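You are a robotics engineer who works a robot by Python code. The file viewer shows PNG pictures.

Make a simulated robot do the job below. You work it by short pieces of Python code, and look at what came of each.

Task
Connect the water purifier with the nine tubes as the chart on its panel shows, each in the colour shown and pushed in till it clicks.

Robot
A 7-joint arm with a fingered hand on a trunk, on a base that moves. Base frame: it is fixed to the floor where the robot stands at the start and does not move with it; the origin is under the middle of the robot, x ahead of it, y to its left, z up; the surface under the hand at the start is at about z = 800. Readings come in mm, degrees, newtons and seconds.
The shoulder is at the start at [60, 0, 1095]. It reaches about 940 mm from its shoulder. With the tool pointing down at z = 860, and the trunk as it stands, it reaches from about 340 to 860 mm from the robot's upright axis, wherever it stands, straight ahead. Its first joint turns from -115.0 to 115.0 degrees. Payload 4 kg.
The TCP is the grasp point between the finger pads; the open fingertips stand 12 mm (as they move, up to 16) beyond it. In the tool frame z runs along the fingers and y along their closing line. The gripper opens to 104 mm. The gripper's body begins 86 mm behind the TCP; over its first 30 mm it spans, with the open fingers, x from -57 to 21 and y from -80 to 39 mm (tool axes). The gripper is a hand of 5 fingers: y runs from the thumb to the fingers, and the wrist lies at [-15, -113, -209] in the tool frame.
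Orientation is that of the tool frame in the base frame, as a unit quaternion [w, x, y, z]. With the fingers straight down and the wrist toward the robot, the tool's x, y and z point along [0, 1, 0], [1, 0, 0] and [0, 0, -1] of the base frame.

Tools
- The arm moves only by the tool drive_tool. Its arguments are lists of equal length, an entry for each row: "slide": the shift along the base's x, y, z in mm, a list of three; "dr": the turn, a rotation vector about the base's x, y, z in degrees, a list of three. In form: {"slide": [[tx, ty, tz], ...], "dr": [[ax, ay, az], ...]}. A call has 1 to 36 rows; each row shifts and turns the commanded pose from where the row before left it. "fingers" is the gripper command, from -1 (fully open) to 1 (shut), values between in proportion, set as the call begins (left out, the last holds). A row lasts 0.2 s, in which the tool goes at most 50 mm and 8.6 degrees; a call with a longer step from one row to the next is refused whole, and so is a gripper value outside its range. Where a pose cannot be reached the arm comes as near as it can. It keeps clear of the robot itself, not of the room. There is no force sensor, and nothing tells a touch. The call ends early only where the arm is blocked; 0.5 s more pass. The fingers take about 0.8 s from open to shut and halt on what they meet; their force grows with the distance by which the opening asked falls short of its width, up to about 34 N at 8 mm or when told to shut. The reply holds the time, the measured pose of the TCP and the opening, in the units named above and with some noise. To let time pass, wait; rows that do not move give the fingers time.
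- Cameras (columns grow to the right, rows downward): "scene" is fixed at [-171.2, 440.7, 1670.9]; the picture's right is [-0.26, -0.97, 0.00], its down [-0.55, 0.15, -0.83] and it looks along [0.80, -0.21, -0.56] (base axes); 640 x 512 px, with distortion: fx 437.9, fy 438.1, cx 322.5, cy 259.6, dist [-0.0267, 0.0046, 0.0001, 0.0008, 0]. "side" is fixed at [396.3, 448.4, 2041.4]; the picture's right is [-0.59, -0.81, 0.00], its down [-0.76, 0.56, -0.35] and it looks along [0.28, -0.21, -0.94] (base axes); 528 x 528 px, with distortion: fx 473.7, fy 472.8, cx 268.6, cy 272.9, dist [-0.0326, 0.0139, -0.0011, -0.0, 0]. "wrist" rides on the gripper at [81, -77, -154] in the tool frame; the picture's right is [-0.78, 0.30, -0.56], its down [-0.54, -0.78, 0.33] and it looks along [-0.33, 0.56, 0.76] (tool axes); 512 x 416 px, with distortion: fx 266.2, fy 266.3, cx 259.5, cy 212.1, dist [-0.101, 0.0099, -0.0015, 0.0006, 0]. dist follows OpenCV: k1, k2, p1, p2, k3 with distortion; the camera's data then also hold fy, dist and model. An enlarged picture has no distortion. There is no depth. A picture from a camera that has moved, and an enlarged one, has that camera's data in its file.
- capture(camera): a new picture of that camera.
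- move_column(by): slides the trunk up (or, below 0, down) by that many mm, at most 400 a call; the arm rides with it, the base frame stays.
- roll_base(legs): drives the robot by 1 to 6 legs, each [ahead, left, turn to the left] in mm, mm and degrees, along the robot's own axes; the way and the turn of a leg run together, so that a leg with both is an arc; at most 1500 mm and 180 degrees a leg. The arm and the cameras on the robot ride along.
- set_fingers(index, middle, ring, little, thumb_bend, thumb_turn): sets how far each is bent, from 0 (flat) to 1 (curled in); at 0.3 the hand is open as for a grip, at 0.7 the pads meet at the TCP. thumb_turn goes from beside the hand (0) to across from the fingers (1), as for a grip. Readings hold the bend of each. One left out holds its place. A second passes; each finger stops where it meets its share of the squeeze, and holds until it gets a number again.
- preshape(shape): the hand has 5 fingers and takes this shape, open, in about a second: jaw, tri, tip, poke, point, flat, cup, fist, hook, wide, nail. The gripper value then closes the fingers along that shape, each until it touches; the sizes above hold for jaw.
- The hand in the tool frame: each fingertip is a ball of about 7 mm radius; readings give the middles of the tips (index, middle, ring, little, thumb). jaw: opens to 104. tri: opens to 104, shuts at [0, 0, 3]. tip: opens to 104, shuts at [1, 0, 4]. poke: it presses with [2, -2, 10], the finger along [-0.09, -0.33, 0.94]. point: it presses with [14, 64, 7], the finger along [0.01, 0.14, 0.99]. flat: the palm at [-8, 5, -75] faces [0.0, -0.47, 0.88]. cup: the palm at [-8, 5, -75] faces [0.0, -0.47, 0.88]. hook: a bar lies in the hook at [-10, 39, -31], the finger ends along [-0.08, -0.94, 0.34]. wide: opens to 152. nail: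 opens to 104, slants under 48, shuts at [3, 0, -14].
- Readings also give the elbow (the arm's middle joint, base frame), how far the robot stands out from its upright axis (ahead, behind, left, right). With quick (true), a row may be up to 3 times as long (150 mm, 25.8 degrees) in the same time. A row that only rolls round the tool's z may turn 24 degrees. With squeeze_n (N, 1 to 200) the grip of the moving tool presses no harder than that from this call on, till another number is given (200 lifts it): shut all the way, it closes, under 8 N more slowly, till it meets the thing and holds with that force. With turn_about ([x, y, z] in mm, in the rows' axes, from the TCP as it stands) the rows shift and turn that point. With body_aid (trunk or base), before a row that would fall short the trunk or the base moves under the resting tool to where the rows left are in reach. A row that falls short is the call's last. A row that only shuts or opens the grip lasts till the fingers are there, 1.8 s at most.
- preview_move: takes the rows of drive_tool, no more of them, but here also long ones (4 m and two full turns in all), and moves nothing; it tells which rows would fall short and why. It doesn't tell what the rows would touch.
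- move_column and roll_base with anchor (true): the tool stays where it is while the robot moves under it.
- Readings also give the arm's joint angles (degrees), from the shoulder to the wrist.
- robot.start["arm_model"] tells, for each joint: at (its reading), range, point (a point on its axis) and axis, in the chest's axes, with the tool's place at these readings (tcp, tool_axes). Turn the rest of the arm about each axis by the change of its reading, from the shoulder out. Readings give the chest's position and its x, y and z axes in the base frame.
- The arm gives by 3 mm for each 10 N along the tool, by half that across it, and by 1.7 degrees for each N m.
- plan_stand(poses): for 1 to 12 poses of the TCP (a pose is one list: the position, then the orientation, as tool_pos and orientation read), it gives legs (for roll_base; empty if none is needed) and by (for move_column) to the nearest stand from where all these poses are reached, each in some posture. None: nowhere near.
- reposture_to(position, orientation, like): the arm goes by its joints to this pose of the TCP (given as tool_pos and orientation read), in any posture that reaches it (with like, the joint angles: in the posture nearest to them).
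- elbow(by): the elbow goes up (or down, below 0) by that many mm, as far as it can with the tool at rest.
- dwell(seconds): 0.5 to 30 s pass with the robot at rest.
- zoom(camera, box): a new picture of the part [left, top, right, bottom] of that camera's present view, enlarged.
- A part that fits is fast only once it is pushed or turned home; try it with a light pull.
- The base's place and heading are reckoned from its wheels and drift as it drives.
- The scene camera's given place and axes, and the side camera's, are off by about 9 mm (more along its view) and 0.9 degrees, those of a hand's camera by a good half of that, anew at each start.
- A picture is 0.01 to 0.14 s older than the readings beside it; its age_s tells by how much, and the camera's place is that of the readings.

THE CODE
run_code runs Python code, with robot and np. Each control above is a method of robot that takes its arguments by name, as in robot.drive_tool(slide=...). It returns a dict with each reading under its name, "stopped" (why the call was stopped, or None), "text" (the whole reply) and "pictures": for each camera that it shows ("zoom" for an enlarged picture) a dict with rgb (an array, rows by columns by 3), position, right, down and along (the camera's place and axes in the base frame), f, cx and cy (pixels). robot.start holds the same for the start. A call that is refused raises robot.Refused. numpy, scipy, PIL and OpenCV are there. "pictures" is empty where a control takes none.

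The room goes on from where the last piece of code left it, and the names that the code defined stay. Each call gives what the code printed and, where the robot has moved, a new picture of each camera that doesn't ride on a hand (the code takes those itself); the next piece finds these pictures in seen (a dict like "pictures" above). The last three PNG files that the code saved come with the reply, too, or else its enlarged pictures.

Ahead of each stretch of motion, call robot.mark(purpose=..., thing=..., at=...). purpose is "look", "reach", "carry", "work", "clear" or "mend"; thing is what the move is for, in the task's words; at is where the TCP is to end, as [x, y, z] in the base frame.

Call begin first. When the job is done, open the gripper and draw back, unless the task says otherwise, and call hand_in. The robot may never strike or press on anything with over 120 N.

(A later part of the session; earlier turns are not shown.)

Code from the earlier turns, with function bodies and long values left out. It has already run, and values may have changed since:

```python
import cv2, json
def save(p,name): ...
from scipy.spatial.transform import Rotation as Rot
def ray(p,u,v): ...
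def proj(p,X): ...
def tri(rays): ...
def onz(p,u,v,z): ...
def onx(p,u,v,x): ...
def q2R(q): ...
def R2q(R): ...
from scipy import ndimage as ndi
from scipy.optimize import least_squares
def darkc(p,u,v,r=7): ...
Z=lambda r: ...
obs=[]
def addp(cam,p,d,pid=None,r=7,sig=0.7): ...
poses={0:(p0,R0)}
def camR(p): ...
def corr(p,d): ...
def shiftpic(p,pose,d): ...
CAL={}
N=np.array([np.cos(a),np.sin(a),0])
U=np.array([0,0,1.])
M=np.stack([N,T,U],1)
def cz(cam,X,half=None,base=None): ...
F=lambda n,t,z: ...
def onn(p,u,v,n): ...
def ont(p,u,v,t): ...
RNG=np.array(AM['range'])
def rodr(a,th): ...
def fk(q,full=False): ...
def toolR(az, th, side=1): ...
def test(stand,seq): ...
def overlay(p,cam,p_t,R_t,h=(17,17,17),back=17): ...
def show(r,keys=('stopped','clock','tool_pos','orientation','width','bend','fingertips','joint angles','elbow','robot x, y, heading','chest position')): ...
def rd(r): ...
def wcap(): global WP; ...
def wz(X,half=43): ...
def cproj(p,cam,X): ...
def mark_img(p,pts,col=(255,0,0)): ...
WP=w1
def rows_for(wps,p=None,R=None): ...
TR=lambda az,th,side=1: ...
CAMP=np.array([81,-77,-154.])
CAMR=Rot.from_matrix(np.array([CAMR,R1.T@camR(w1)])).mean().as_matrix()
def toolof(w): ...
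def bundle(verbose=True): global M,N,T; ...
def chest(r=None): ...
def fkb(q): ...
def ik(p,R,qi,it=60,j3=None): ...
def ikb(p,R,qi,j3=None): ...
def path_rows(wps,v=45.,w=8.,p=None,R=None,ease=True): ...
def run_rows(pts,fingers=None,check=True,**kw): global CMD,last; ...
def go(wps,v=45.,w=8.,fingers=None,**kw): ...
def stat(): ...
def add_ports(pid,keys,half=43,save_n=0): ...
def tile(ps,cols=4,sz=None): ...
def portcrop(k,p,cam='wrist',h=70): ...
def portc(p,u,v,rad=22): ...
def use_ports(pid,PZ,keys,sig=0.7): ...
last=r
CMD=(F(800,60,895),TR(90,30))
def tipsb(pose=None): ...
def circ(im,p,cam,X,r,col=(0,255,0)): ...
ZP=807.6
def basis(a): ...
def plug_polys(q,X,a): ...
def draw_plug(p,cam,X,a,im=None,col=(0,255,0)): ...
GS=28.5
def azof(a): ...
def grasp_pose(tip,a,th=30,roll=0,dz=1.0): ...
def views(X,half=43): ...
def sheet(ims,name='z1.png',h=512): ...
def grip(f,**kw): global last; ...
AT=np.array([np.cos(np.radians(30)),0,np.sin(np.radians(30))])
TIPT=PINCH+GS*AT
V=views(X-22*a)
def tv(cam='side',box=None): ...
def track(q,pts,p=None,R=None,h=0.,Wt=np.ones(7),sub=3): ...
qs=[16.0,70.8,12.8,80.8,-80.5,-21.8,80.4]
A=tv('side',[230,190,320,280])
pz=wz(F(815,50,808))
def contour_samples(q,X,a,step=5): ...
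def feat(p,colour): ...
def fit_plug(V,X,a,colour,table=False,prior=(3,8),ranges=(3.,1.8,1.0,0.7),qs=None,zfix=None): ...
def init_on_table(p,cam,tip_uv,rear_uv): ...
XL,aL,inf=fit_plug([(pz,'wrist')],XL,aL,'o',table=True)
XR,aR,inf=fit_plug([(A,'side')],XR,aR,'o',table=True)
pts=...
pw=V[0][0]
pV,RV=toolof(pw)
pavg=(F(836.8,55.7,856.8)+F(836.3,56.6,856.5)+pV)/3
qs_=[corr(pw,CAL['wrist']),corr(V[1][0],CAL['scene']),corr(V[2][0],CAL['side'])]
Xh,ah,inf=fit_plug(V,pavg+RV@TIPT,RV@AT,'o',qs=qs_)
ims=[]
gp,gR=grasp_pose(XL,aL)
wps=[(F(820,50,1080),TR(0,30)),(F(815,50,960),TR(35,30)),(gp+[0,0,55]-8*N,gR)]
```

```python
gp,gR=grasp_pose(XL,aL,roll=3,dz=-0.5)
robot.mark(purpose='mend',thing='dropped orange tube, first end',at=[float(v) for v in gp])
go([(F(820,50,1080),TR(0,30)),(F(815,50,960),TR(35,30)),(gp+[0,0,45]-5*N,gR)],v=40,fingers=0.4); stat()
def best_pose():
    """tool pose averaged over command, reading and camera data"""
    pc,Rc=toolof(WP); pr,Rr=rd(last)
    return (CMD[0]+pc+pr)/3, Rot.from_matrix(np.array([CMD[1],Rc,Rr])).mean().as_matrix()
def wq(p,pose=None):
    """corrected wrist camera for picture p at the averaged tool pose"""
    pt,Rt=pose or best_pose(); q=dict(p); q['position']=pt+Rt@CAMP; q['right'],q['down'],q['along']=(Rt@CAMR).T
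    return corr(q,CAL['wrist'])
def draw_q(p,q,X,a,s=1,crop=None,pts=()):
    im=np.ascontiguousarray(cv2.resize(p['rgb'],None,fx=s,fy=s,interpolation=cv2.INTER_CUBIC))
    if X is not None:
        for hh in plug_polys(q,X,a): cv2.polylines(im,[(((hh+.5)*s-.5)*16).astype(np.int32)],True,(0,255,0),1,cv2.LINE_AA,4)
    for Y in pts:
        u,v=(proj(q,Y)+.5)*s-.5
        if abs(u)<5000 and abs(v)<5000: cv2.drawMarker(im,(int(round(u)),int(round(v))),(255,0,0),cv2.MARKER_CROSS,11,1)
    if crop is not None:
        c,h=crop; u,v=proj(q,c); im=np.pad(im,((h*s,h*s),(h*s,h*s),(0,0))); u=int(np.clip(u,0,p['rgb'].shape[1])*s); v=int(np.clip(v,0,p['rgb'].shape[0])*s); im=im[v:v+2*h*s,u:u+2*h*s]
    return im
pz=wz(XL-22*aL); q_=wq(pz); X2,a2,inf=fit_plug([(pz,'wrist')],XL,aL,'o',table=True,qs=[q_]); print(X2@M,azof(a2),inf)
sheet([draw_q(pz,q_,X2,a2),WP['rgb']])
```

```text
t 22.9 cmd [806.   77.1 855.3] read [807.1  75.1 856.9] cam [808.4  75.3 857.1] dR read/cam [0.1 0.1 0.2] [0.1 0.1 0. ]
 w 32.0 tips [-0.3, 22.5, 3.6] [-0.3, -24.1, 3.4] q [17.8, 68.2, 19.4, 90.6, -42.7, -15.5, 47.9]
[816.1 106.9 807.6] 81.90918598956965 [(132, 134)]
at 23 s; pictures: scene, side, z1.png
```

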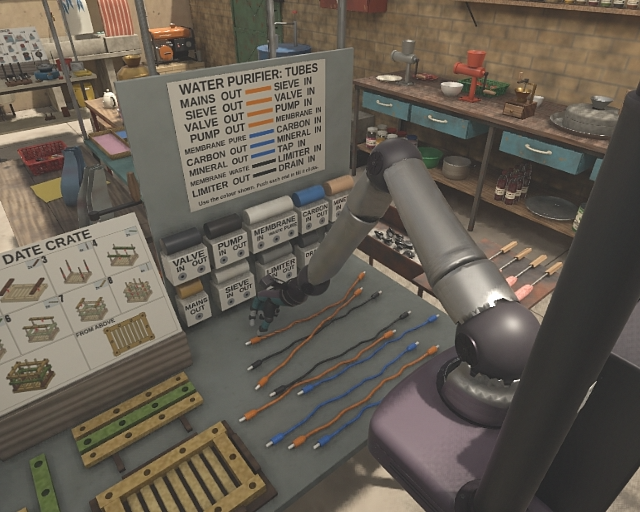

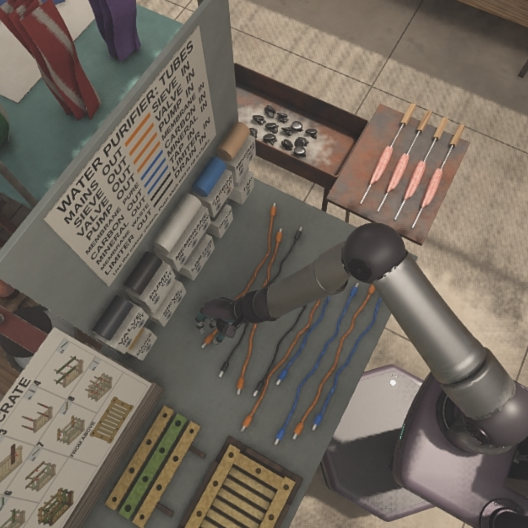

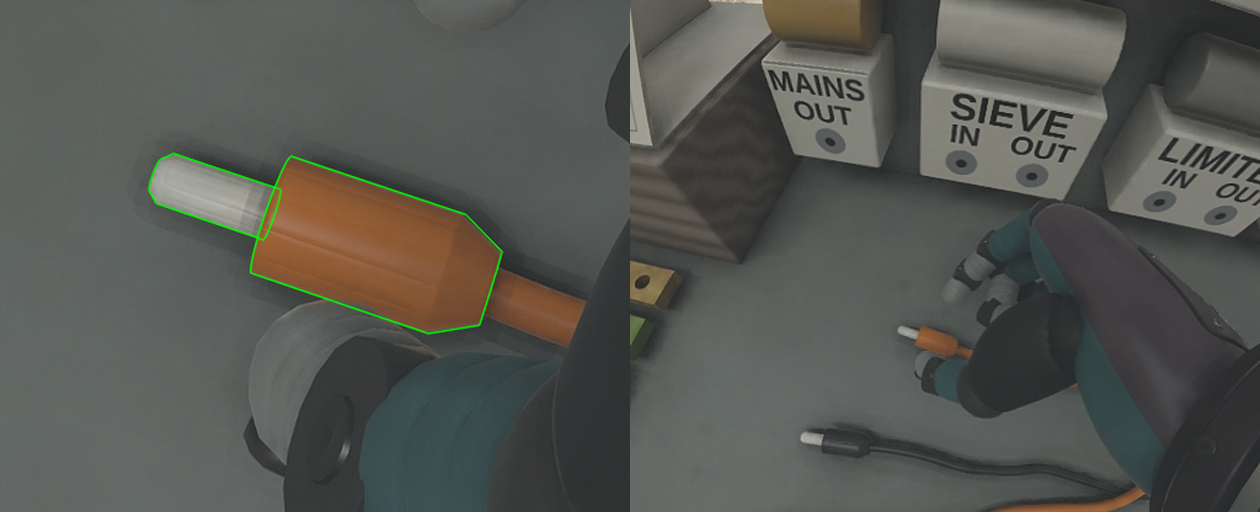

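```python
def settle_est():
    global CMD
    CMD=best_pose()
def wraw(p,pose):
    pt,Rt=pose; q=dict(p); q['position']=pt+Rt@CAMP; q['right'],q['down'],q['along']=(Rt@CAMR).T; return q
def log_ports(keys,pose=None,sig=0.8,maxd=2.5):
    pose=pose or CMD; pid=max(poses)+1; n=0
    for k in keys:
        p=wraw(wz(CAL['P'][k]),pose); q=corr(p,CAL['wrist']); u,v=proj(q,CAL['P'][k]); sc=q['f']/((CAL['P'][k]-q['position'])@q['along'])
        b=portc(p,u,v,rad=4*sc)
        if b is not None and b[0]/sc<maxd:
            obs.append(('wrist',p,k,b[1][0],b[1][1],sig,pid)); n+=1; print(k,(b[1]-[u,v])/sc,end=' ')
    print()
    if n: poses[pid]=pose
settle_est(); log_ports(['NO','SI','SO','LI','LO'])
gp,gR=grasp_pose(X2,a2,roll=3,dz=-0.5)
go([(gp+[0,0,15],gR),(gp,gR)],v=20); stat()
grip(1.0,squeeze_n=10); stat()
robot.mark(purpose='carry',thing='orange tube, first end to MAINS OUT',at=[float(v) for v in F(905,179,877)])
go([(CMD[0]+[0,0,40]-5*N,CMD[1])],v=15); stat()
def inhand(colour,guess=None,show=True,use=(0,1,2),extra=(),name='z1.png'):
    pt,Rt=best_pose(); tt,at=guess or (TIPT,AT)
    X=pt+Rt@tt; a=Rt@at
    Vs=views(X-18*a); qs=[wq(Vs[0][0],(pt,Rt)),corr(Vs[1][0],CAL['scene']),corr(Vs[2][0],CAL['side'])]
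    Xh,ah,inf=fit_plug([Vs[i] for i in use],X,a,colour,qs=[qs[i] for i in use])
    tt=Rt.T@(Xh-pt); at=Rt.T@ah; ft=np.array(last['fingertips']); mid=(ft[0]+ft[4])/2
    c=tt+at*((mid-tt)@at); off=c-mid; dn=np.cross(at,[0,1,0]); 
    print('tip',Xh@M,'az %.1f pitch %.1f'%(azof(ah),np.degrees(np.arcsin(ah[2]))),'| tool tip',tt,'tilt %.1f yaw %.1f'%(np.degrees(np.arctan2(at[2],at[0])),np.degrees(np.arcsin(at[1]))),'grip at %.1f below %.1f'%((tt-mid)@at,off@dn),inf)
    if show: sheet([draw_q(Vs[0][0],qs[0],Xh,ah,pts=extra)]+[draw_q(Vs[i][0],qs[i],Xh,ah,3,(Xh-18*ah,100),pts=extra) for i in (1,2)],name,h=500)
    return (tt,at),(Xh,ah),Vs,qs
IH,_,_,_=inhand('o')
```

```text
NO [-0.7  0.8] SI [-0.5  0.7] SO [-0.5  0.5] LI [-0.6  0.5] LO [-0.8  0.3] 
t 24.1 cmd [812.1  77.2 810.3] read [812.   77.7 812.2] cam [813.1  76.9 812.5] dR read/cam [ 0.  -0.2 -0.2] [ 0.2 -0.2 -0.4]
 w 31.9 tips [0.0, 20.7, 2.7] [-0.3, -24.1, 3.4] q [16.2, 75.0, 17.9, 85.2, -42.0, -17.5, 46.5]
t 26.0 cmd [812.1  77.2 810.3] read [813.4  78.5 811.9] cam [814.2  76.9 812.8] dR read/cam [ 0.1 -0.4 -0.3] [ 0.2 -0.3 -0.5]
 w 10.3 tips [0.9, 10.9, 3.9] [0.7, -13.2, 3.1] q [16.2, 75.1, 17.9, 85.1, -41.9, -17.7, 46.4]
t 27.3 cmd [807.1  77.2 850.3] read [804.7  78.3 850.2] cam [807.   78.4 850.6] dR read/cam [ 0.2  0.  -0.3] [ 0.  -0.  -0.4]
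 w 11.9 tips [0.9, 10.9, 3.9] [0.2, -13.4, 2.2] q [17.3, 69.1, 19.0, 90.3, -41.4, -16.1, 46.8]
tip [809.7 106.7 846.2] az 82.1 pitch 3.3 | tool tip [23.  -0.5 18.1] tilt 26.8 yaw -0.6 grip at 26.8 below 3.3 [(120, 145), (38, 54), (44, 55)]
at 28 s; pictures: scene, side, z1.png
```

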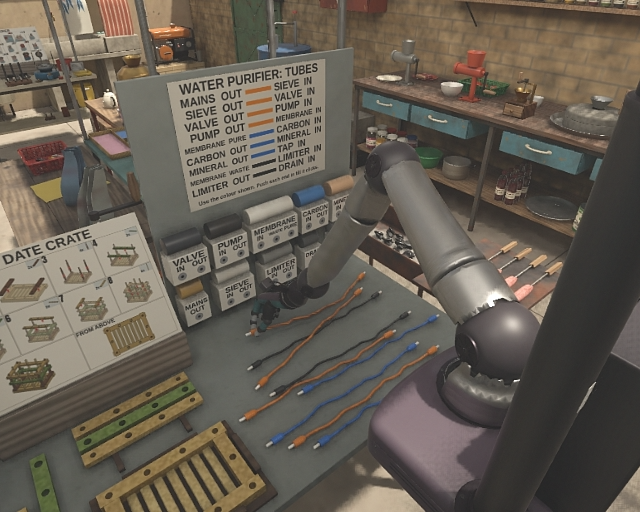

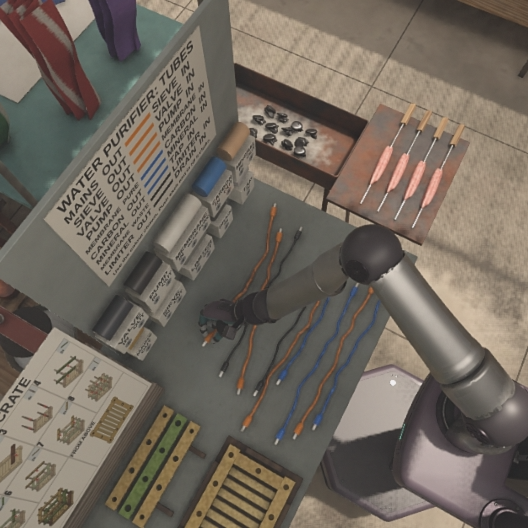

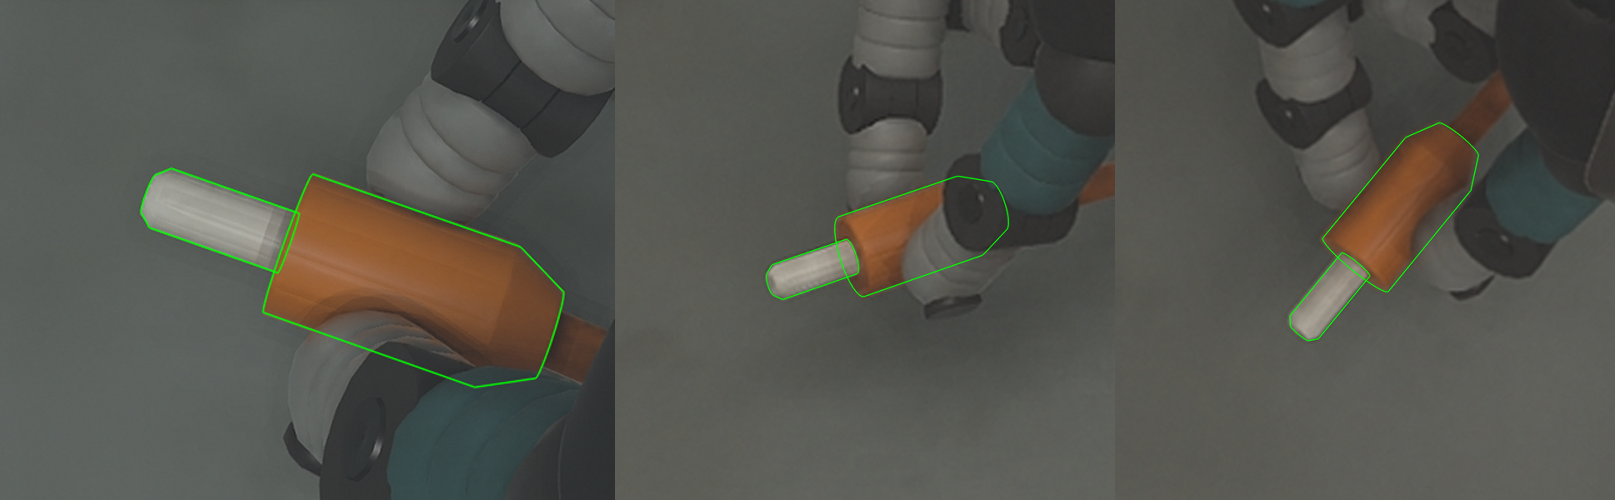

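```python
settle_est()
go([(F(790,120,865),TR(42,30))],v=25,w=7); stat()
IH,_,_,_=inhand('o',IH)
A=tv('side');B=tv('scene'); sheet([A['rgb'],B['rgb']],'z2.png',h=640)
```

```text
t 29.6 cmd [790. 120. 865.] read [787.8 122.4 866.2] cam [790.5 121.9 865.7] dR read/cam [-0.1  0.1  0.4] [-0.1  0.2  0.3]
 w 10.5 tips [0.9, 6.5, 2.5] [0.3, -8.5, 2.5] q [-29.6, 64.3, -14.7, 99.5, 39.0, -24.8, 43.7]
tip [810.5 141.3 861.4] az 42.8 pitch 3.0 | tool tip [23.  -0.5 18.1] tilt 26.8 yaw -0.6 grip at 27.0 below 3.8 [(0, 145), (0, 55), (0, 57)]
at 30 s; pictures: scene, side, z1.png, z2.png
```

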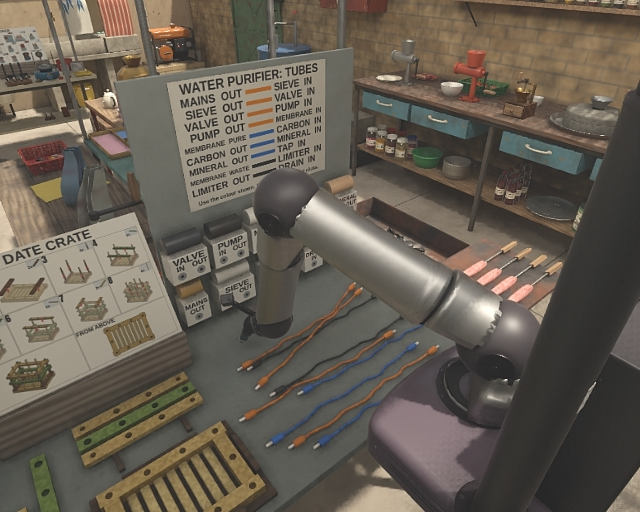

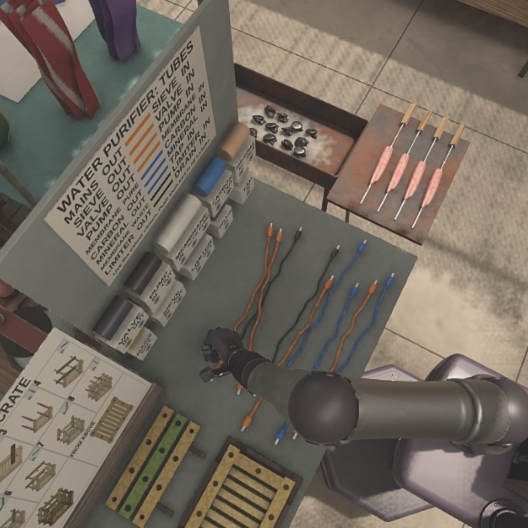

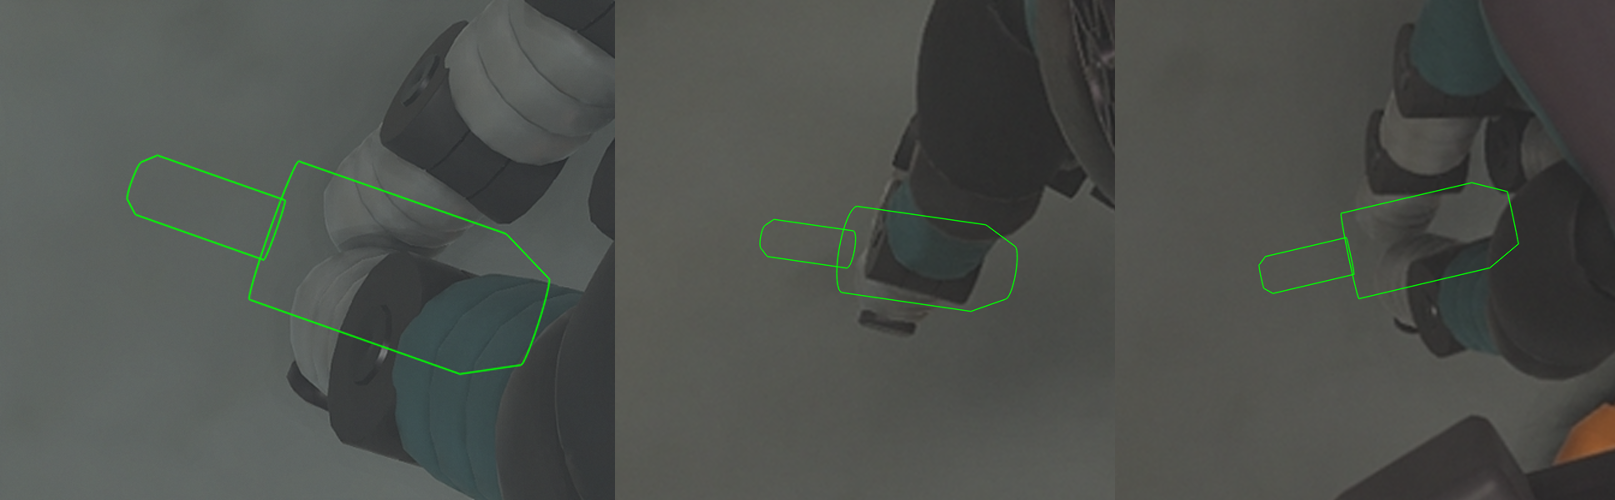

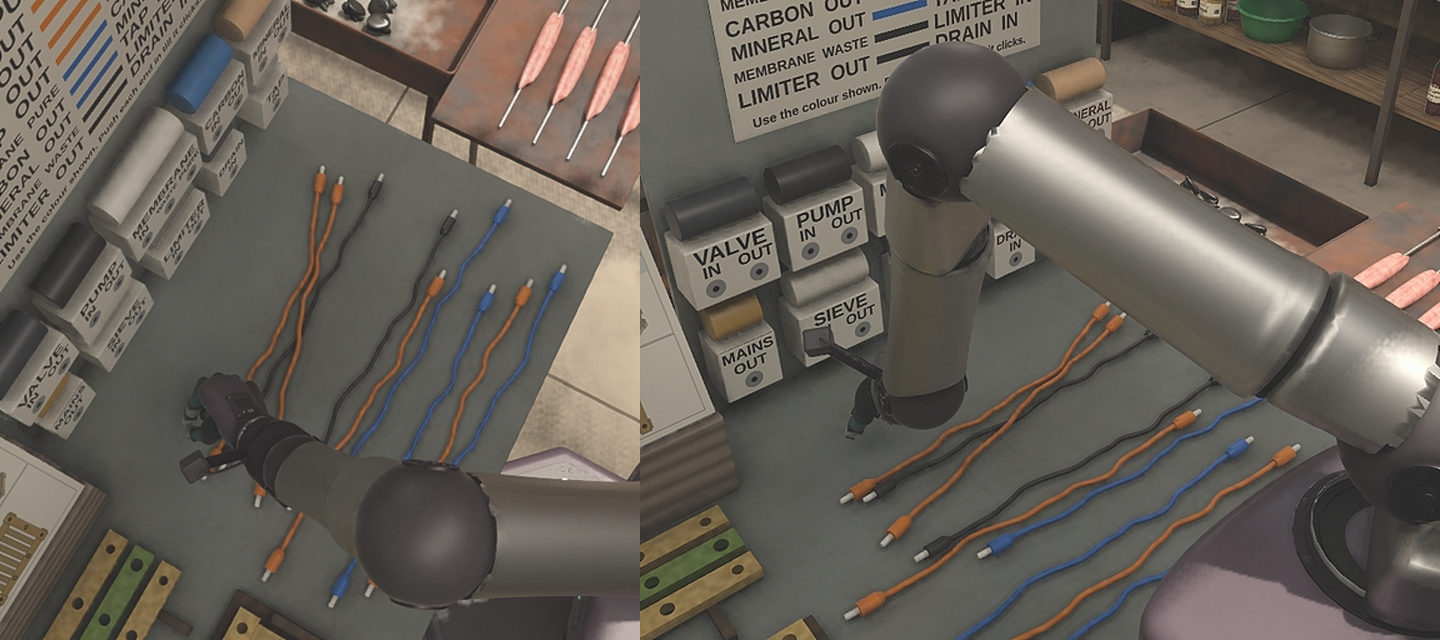

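```python
A=tv('side',[225,210,325,310]); B=tv('scene',[222,325,322,405]); wcap()
sheet([A['rgb'],B['rgb']],'z1.png',h=700); save(cv2.resize(WP['rgb'],None,fx=2,fy=2),'z2.png')
print(last['text'])
```

```text
clock: 29.6
tool_pos: [662.0, 444.3, 866.2]
orientation: [-0.143, 0.804, 0.536, 0.214]
width: 10.5
shape: tip
bend: [0.7, 1.0, 1.0, 1.0, 0.65, 1.0]
fingertips: [[0.9, 6.5, 2.5], [-7.6, -2.0, -58.1], [-24.9, -3.9, -65.3], [-37.2, -6.1, -70.1], [0.3, -8.5, 2.5]]
joint angles: [-29.6, 64.3, -14.7, 99.5, 39.0, -24.8, 43.7]
elbow: [391.7, 350.0, 1367.1]
joints allow a turn about the tool's z of: [10.0, -350.0]
trunk travel left (down, up): [-795.0, 195.0]
robot x, y, heading: [149.1, 69.5, 24.7]
stands out: [644.0, 276.0, 276.0, 276.0]
chest position: [151.2, 74.5, 1214.8]
chest axes: [[0.9082, 0.4184, -0.0018], [-0.4184, 0.9082, -0.0013], [0.001, 0.0019, 1.0]]
at 30 s; pictures: z1.png, z2.png
```

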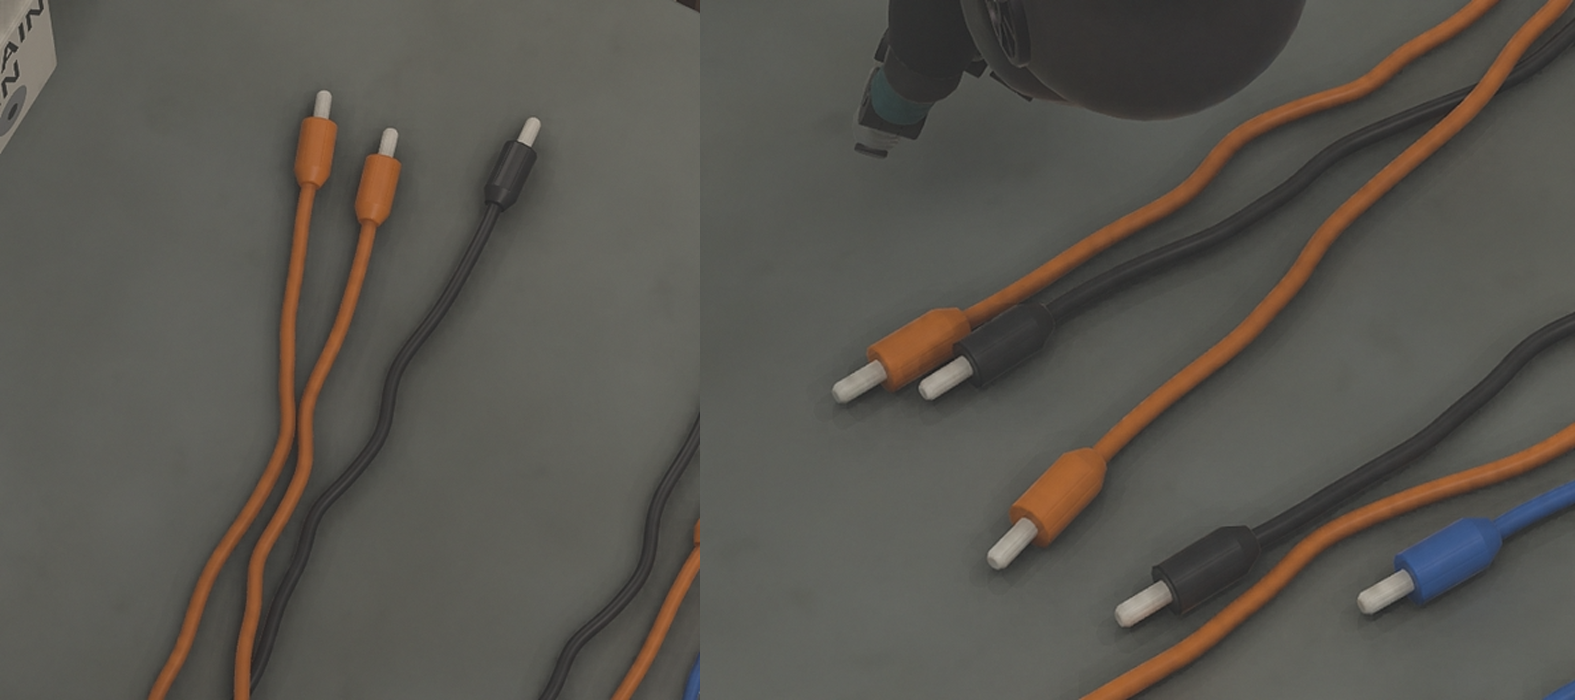

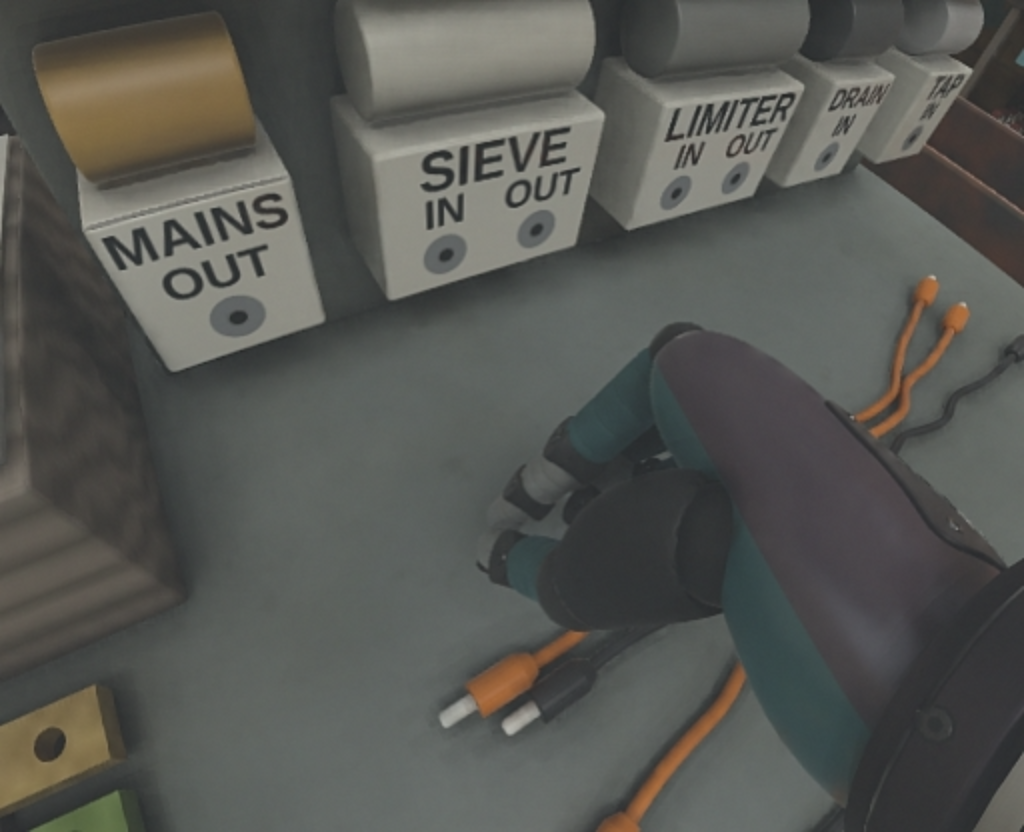

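```python
Xg,ag=init_on_table(B,'scene',((996-700)*640/875,562*512/700),((1097-700)*640/875,458*512/700))
Xg,ag,inf=fit_plug([(B,'scene')],Xg,ag,'o',table=True); print(Xg@M,azof(ag),inf)
gp,gR=grasp_pose(Xg,ag,roll=0,dz=0)
def sim(wps,v=40,w=8):
    Q=track(last['joint angles'],path_rows(wps,v,w)); print('end q',Q[-1].round(),'min|J6|',np.abs(Q[:,5]).min().round(),'margin',np.minimum(Q-RNG[:,0],RNG[:,1]-Q).min(0).round(),'maxstep',np.abs(np.diff(Q,axis=0)).max().round() if len(Q)>1 else 0); return Q
settle_est(); log_ports(['NO','SI','SO','LI','LO','DI','TI'])
wps=[(gp+[0,0,45],gR)]; Q=sim(wps)
robot.mark(purpose='reach',thing='orange tube, first end',at=[float(v) for v in gp])
go(wps,fingers=0.4)
last=robot.set_fingers(index=0.57,middle=0.03,ring=0.95,little=0.95,thumb_bend=0.57,thumb_turn=1.0); stat(); print(last['bend'],last['fingertips'])
settle_est()
pz=wz(Xg-22*ag); q_=wq(pz,CMD); X2,a2,inf=fit_plug([(pz,'wrist')],Xg,ag,'o',table=True,qs=[q_]); print(X2@M,azof(a2),inf)
sheet([draw_q(pz,q_,X2,a2),WP['rgb'],cz('scene',CMD[0])['rgb']])
```

```text
[672.4 166.  807.6] 107.44199689935745 [(52, 57)]
NO [0.6 0.2] SI [0.9 0.3] SO [0.9 0.3] LI [0.9 0.6] LO [0.7 0.7] DI [0.5 0.9] TI [-0.1  1.3] 
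end q [  6.  63.   6. 105. -64. -36.  55.] min|J6| 27.0 margin [ 85.  80. 135.  44. 100.  78. 117.] maxstep 13.0
t 34.4 cmd [681.4 137.4 855.8] read [682.6 135.4 854.2] cam [683.7 134.3 854.9] dR read/cam [ 0.   0.2 -0.1] [-0.   0.2 -0.2]
 w 36.9 tips [6.3, 24.5, 3.5] [0.3, -26.0, 3.1] q [6.3, 63.5, 5.4, 105.3, -64.2, -36.3, 55.2]
[0.56, 0.84, 0.95, 0.96, 0.55, 1.0] [[6.3, 24.5, 3.5], [-9.7, 0.8, -32.5], [-23.6, -13.3, -54.4], [-34.3, -12.7, -61.1], [0.3, -26.0, 3.1]]
[672.2 165.8 807.6] 107.29996056370184 [(106, 134)]
at 34 s; pictures: scene, side, z1.png
```

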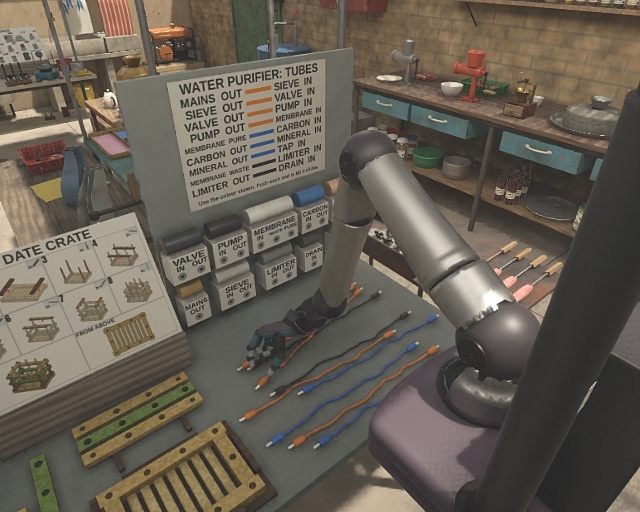

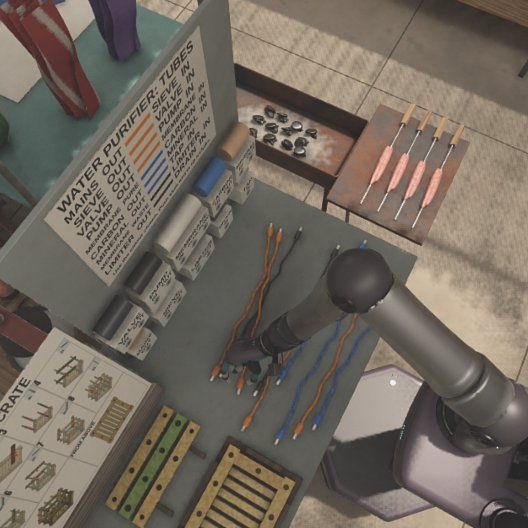

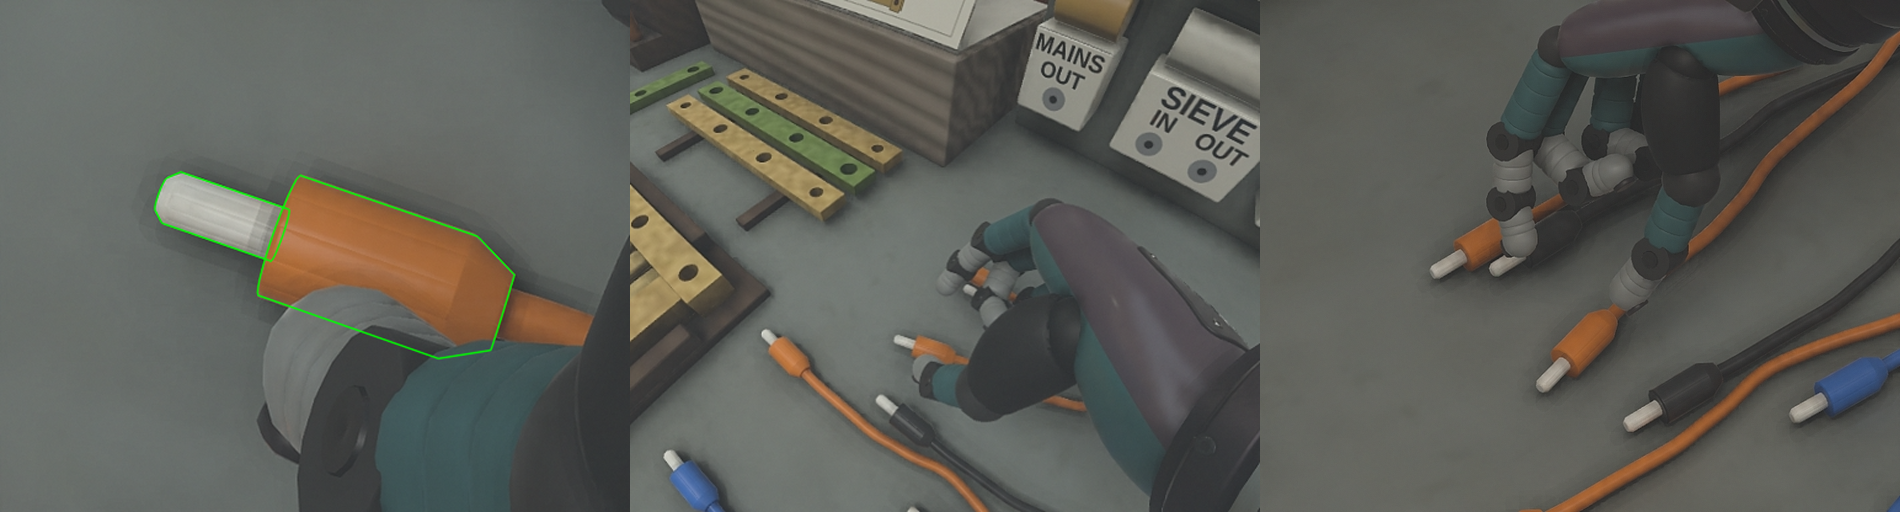

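```python
last=robot.set_fingers(middle=0.03,ring=0.03); print(last['text'])
sheet([wcap()['rgb'],cz('scene',CMD[0]+30*N)['rgb'],cz('side',CMD[0]+30*N)['rgb']])
```

```text
clock: 35.9
tool_pos: [561.2, 411.5, 854.2]
orientation: [-0.238, 0.39, 0.883, 0.103]
width: 36.9
shape: fingers
bend: [0.56, 0.74, 0.85, 0.95, 0.55, 1.0]
fingertips: [[6.3, 24.5, 3.5], [-10.2, 13.3, -17.4], [-26.3, -8.6, -36.2], [-33.9, -13.5, -59.5], [0.3, -26.0, 3.1]]
joint angles: [6.3, 63.5, 5.4, 105.3, -64.2, -36.3, 55.2]
elbow: [502.3, 194.9, 1369.8]
trunk travel left (down, up): [-795.0, 195.0]
robot x, y, heading: [149.1, 69.6, 24.7]
stands out: [586.0, 276.0, 276.0, 276.0]
chest position: [151.3, 73.2, 1215.7]
chest axes: [[0.9082, 0.4185, -0.0018], [-0.4185, 0.9082, -0.0006], [0.0014, 0.0013, 1.0]]
at 36 s; pictures: scene, side, z1.png
```

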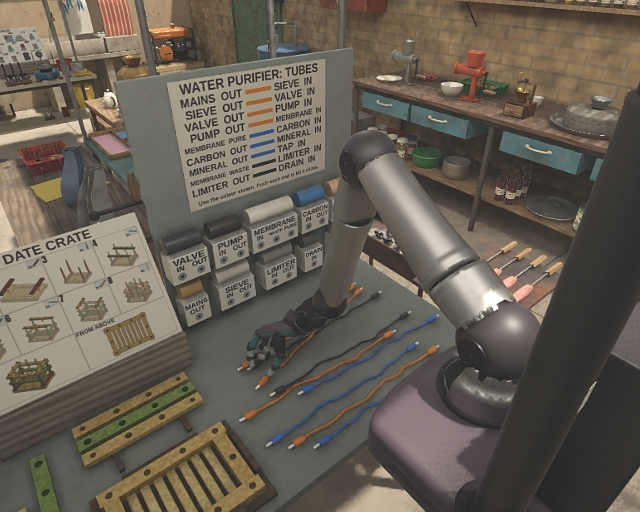

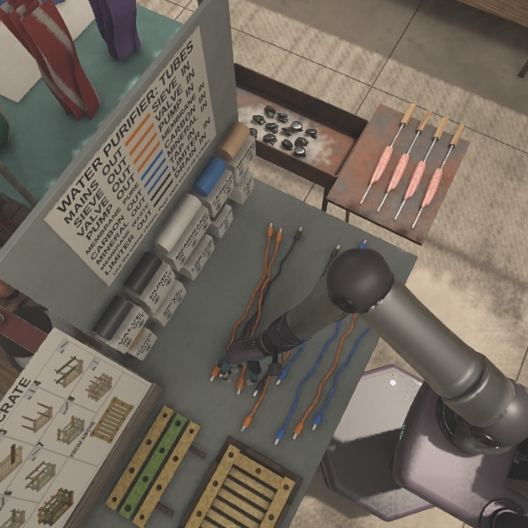

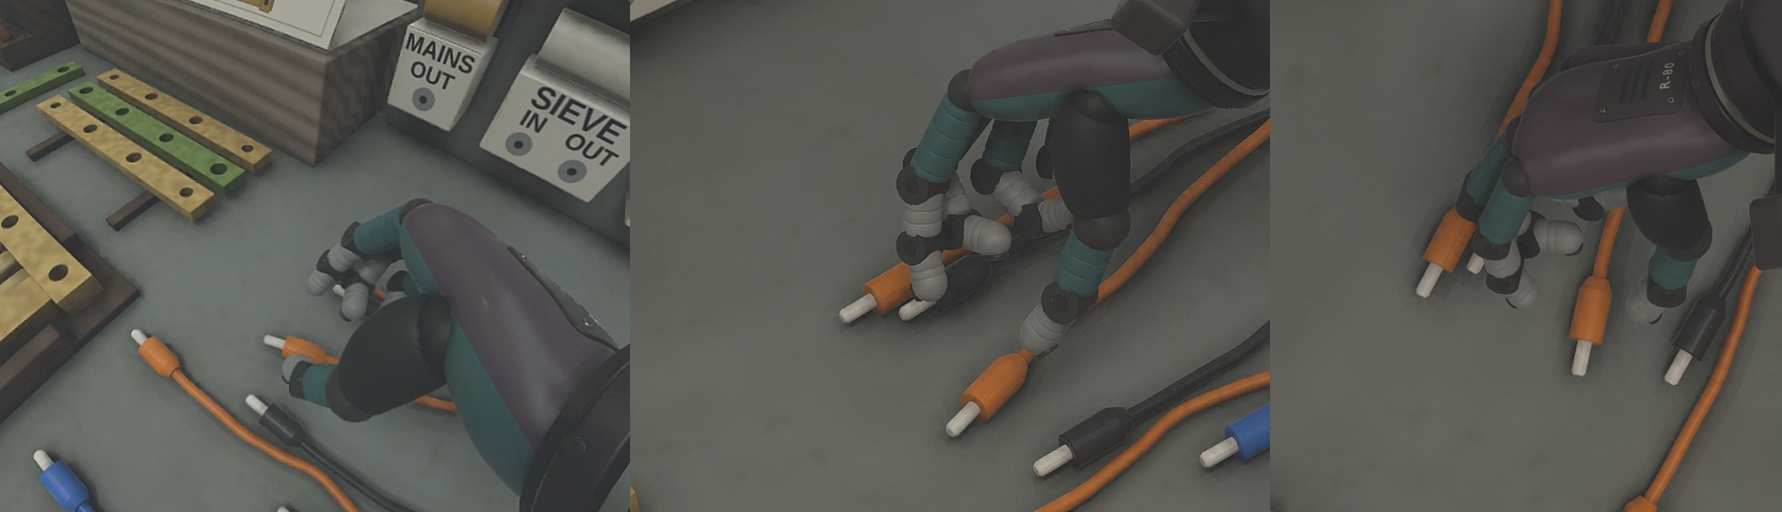

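```python
last=robot.set_fingers(middle=0.66,ring=0.95,index=0.67); print(last['clock'],last['bend'],last['fingertips'])
sheet([wcap()['rgb'],cz('scene',CMD[0]+10*N,30)['rgb'],cz('side',CMD[0]+10*N,30)['rgb']])
```

```text
37.4 [0.65, 0.76, 0.93, 0.95, 0.55, 1.0] [[5.4, 12.5, 4.5], [-10.7, 2.2, -12.7], [-24.2, -14.2, -51.1], [-34.1, -13.3, -59.9], [0.3, -26.0, 3.1]]
at 37 s; pictures: scene, side, z1.png
```

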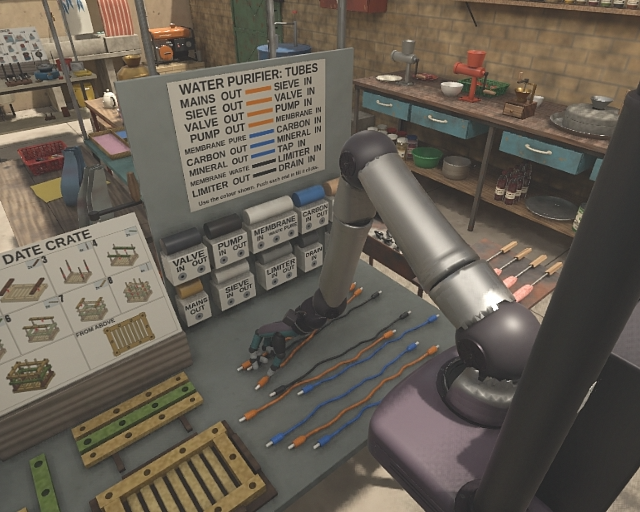

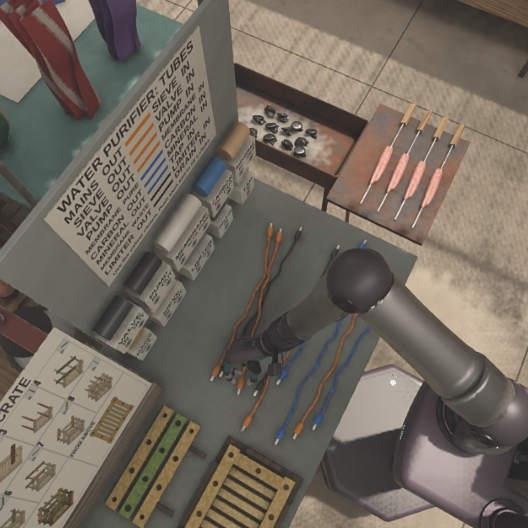

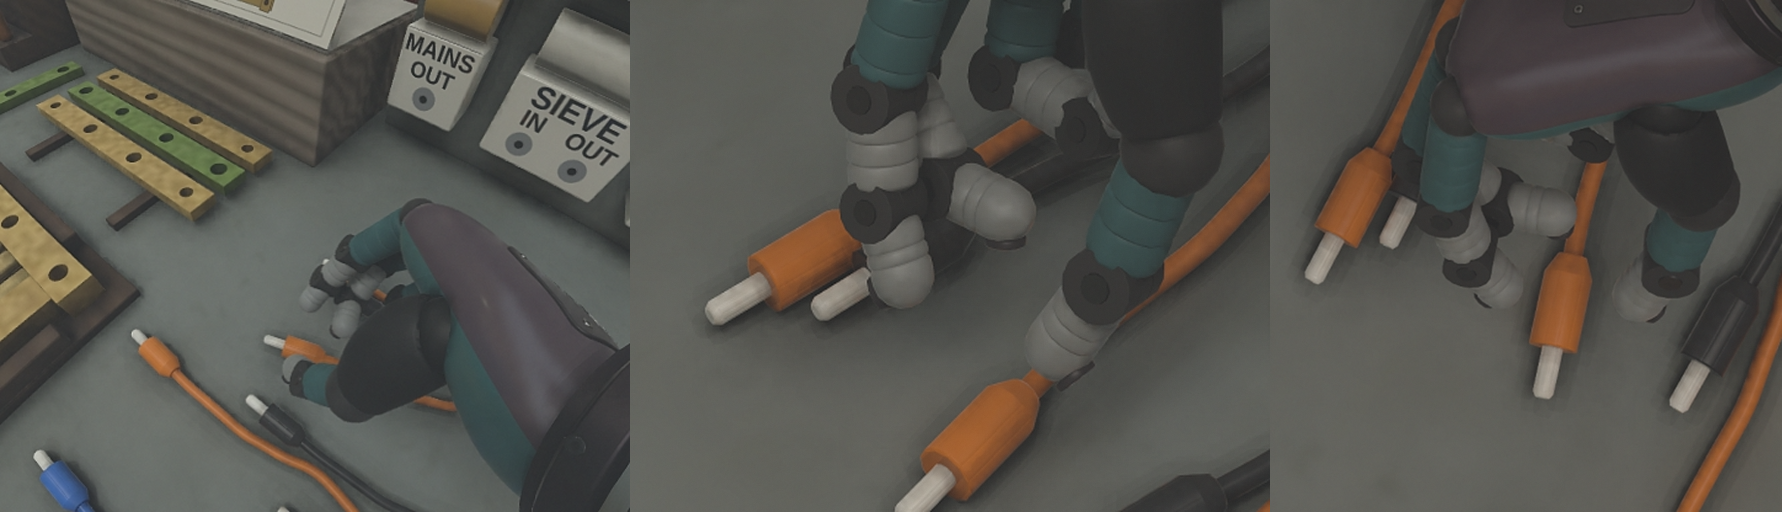

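```python
last=robot.set_fingers(middle=0.70,index=0.70); print(last['clock'],last['bend'],last['fingertips'])
def jaw_geom(ft=None):
    ft=np.array(ft if ft is not None else last['fingertips']); I,Mi,Th=ft[0],ft[1],ft[4]
    a=(I-Mi)/np.linalg.norm(I-Mi); print('spacing %.1f'%np.linalg.norm(I-Mi),'a',np.round(a*100),'theta %.1f phi %.1f'%(np.degrees(np.arctan2(a[2],a[0])),np.degrees(np.arcsin(a[1]))),'thumb behind index %.1f'%((I-Th)@a),'cam lead over index centre %.1f'%cam_lead(a,I))
    return a
CAMC=CAMP+CAMR@CAL['wrist'][:3]-20*CAMR[:,2]
def cam_lead(a,ref): return (CAMC-ref)@a+12*np.abs(a@CAMR).sum()
jaw_geom()
sheet([wcap()['rgb'],cz('scene',CMD[0]+10*N,30)['rgb'],cz('side',CMD[0]+10*N,30)['rgb']])
```

```text
38.9 [0.7, 0.75, 0.94, 0.96, 0.56, 1.0] [[5.8, 6.6, 4.1], [-10.5, -0.8, -6.5], [-23.5, -13.8, -52.9], [-34.1, -13.3, -59.9], [0.3, -26.0, 3.1]]
spacing 20.8 a [78. 36. 51.] theta 33.0 phi 20.8 thumb behind index 16.4 cam lead over index centre -37.9
at 39 s; pictures: scene, side, z1.png
```

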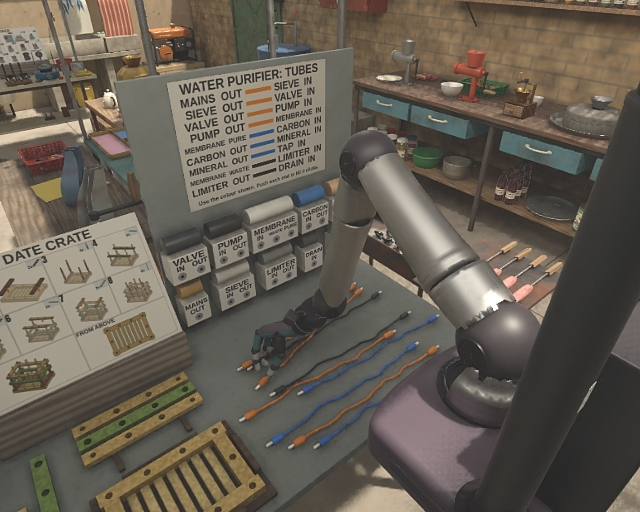

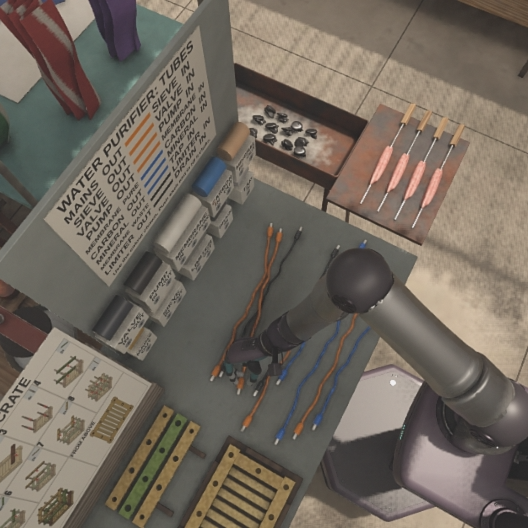

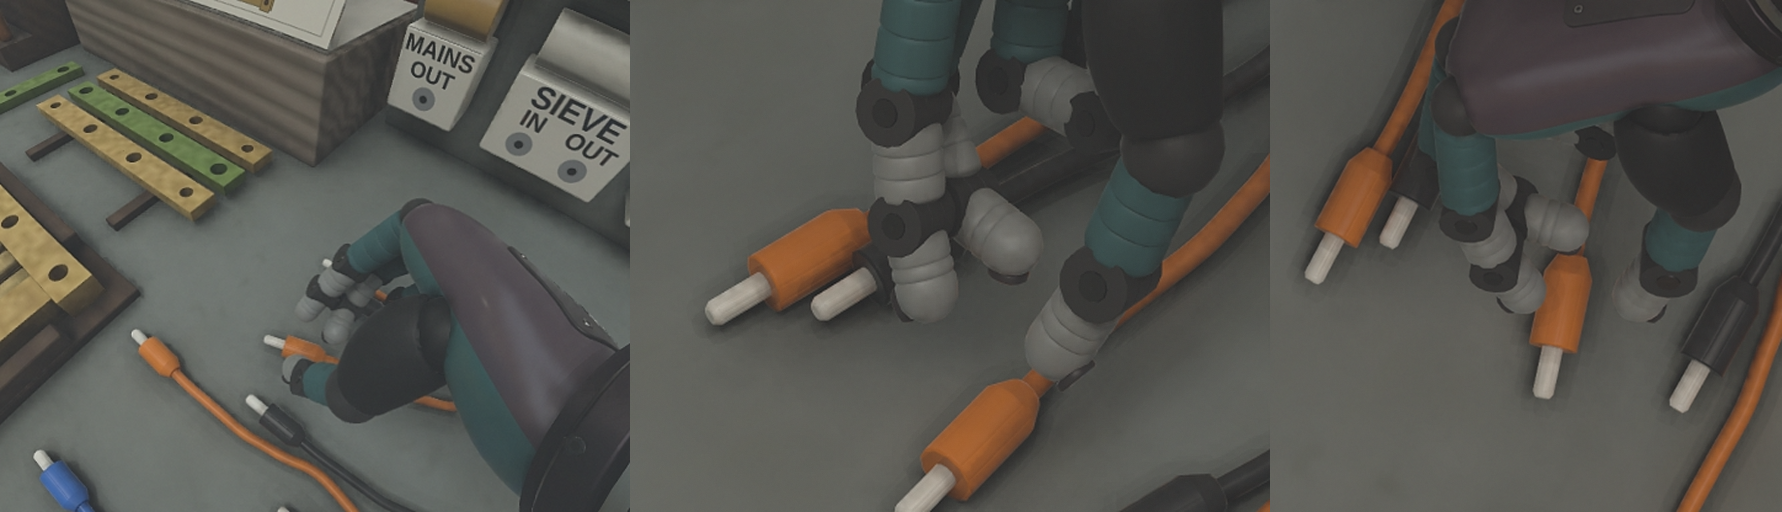

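```python
last=robot.set_fingers(middle=0.748,thumb_bend=0.49); print(last['clock'],last['bend'],last['fingertips']); jaw_geom()
FT=np.array(last['fingertips'])
def tripod(ft,thumb_y=-19.5,taper=5.0,s_index=8.5,gap=16.8):
    I,Mi=ft[0],ft[1]; Th=np.array([ft[4][0],thumb_y,ft[4][2]])
    l=(I-Mi)/np.linalg.norm(I-Mi); up=np.cross(l,Th-I); up/=np.linalg.norm(up)
    if up[2]>0: up=-up
    lf=np.cross(up,l)          # left of the plug = toward the thumb
    a=np.cos(np.radians(taper))*l+np.sin(np.radians(taper))*lf; lf=np.cross(up,a)
    tip=I+lf*gap+a*(15.1+s_index)
    return np.stack([a,lf,up],1),tip
GB,GT=tripod(FT); print(GB*100,GT,'thumb open lateral',(FT[4]-GT)@GB)
def grasp3(tip,a,h=9.0):
    a=np.array([a[0],a[1],0]); a/=np.linalg.norm(a); R=np.stack([a,np.cross(U,a),U],1)@GB.T
    return np.array([tip[0],tip[1],800+h])-R@GT,R
gp,gR=grasp3(X2,a2)
for nm,v in dict(ring=FT[2],little=FT[3],ringDIP=[-27,3,-36],ringPIP=[-28,22,-30],litPIP=[-45,15,-40],wrist=[-15,-113,-209],cam=CAMC).items(): print(nm,(np.array(v)-GT)@GB)
settle_est(); wps=[(gp+[0,0,22],gR),(gp,gR)]; Q=sim(wps,20,8)
```

```text
39.8 [0.7, 0.74, 0.94, 0.96, 0.55, 1.0] [[5.8, 6.6, 4.1], [-10.0, -0.2, -2.8], [-23.5, -13.8, -52.9], [-34.1, -13.3, -59.9], [-0.9, -35.3, 3.1]]
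spacing 18.5 a [85. 37. 37.] theta 23.6 phi 21.5 thumb behind index 21.5 cam lead over index centre -10.4
[[ 87.6  22.8  42.6]
 [ 28.5 -95.6  -7.5]
 [ 39.   18.7 -90.2]] [30.3 -2.7 16.4] thumb open lateral [-41.8  21.5   1.2]
ring [-77.3 -14.6  40.4]
little [-89.2 -18.8  42.2]
ringDIP [-69.  -28.3  22.5]
ringPIP [-62.1 -45.6  15.2]
litPIP [-82.9 -44.6  17.5]
wrist [-159.    53.   192.2]
cam [-46.7  56.2 196.2]
end q [  2.  70.   2.  91. -92. -34.  71.] min|J6| 33.0 margin [106.  82. 142.  49.  72.  80.  99.] maxstep 12.0
at 40 s; pictures: scene, side
```

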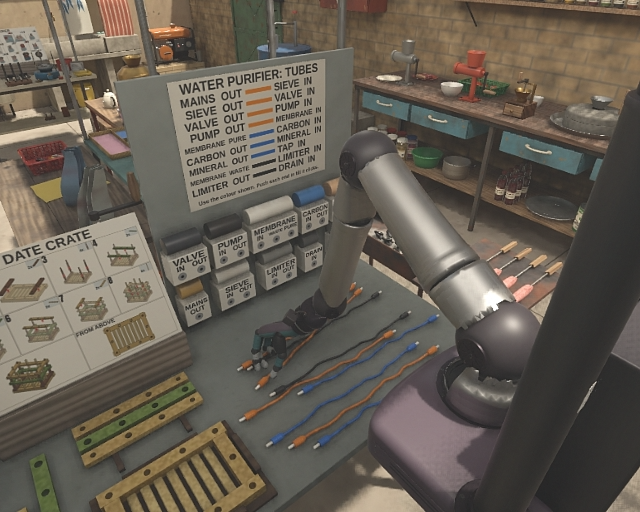

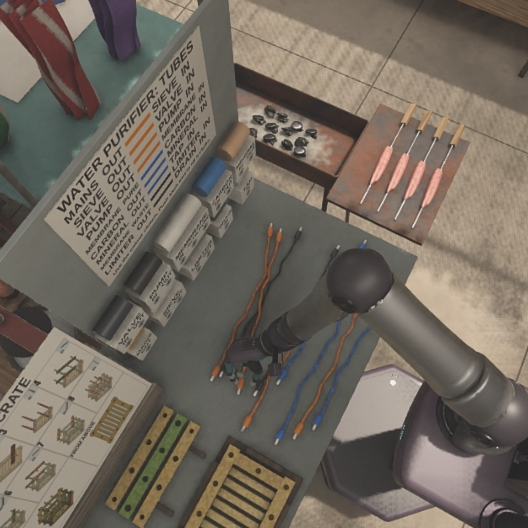

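```python
last=robot.set_fingers(thumb_turn=0.94); print(last['clock'],last['bend'],last['fingertips']); jaw_geom()
FT=np.array(last['fingertips']); GB,GT=tripod(FT); print(GB*100,GT,'thumb open',(FT[4]-GT)@GB)
```

```text
40.7 [0.7, 0.74, 0.94, 0.96, 0.54, 0.96] [[5.8, 6.6, 4.1], [-10.0, -0.2, -2.8], [-23.5, -13.8, -52.9], [-34.1, -13.3, -59.9], [8.5, -37.4, 3.9]]
spacing 18.5 a [85. 37. 37.] theta 23.6 phi 21.5 thumb behind index 13.9 cam lead over index centre -10.4
[[ 88.   28.   38.3]
 [ 28.5 -95.8   4.7]
 [ 38.    6.8 -92.3]] [31.3 -2.8 14.2] thumb open [-33.8  26.1  -0.8]
at 41 s; pictures: scene, side
```

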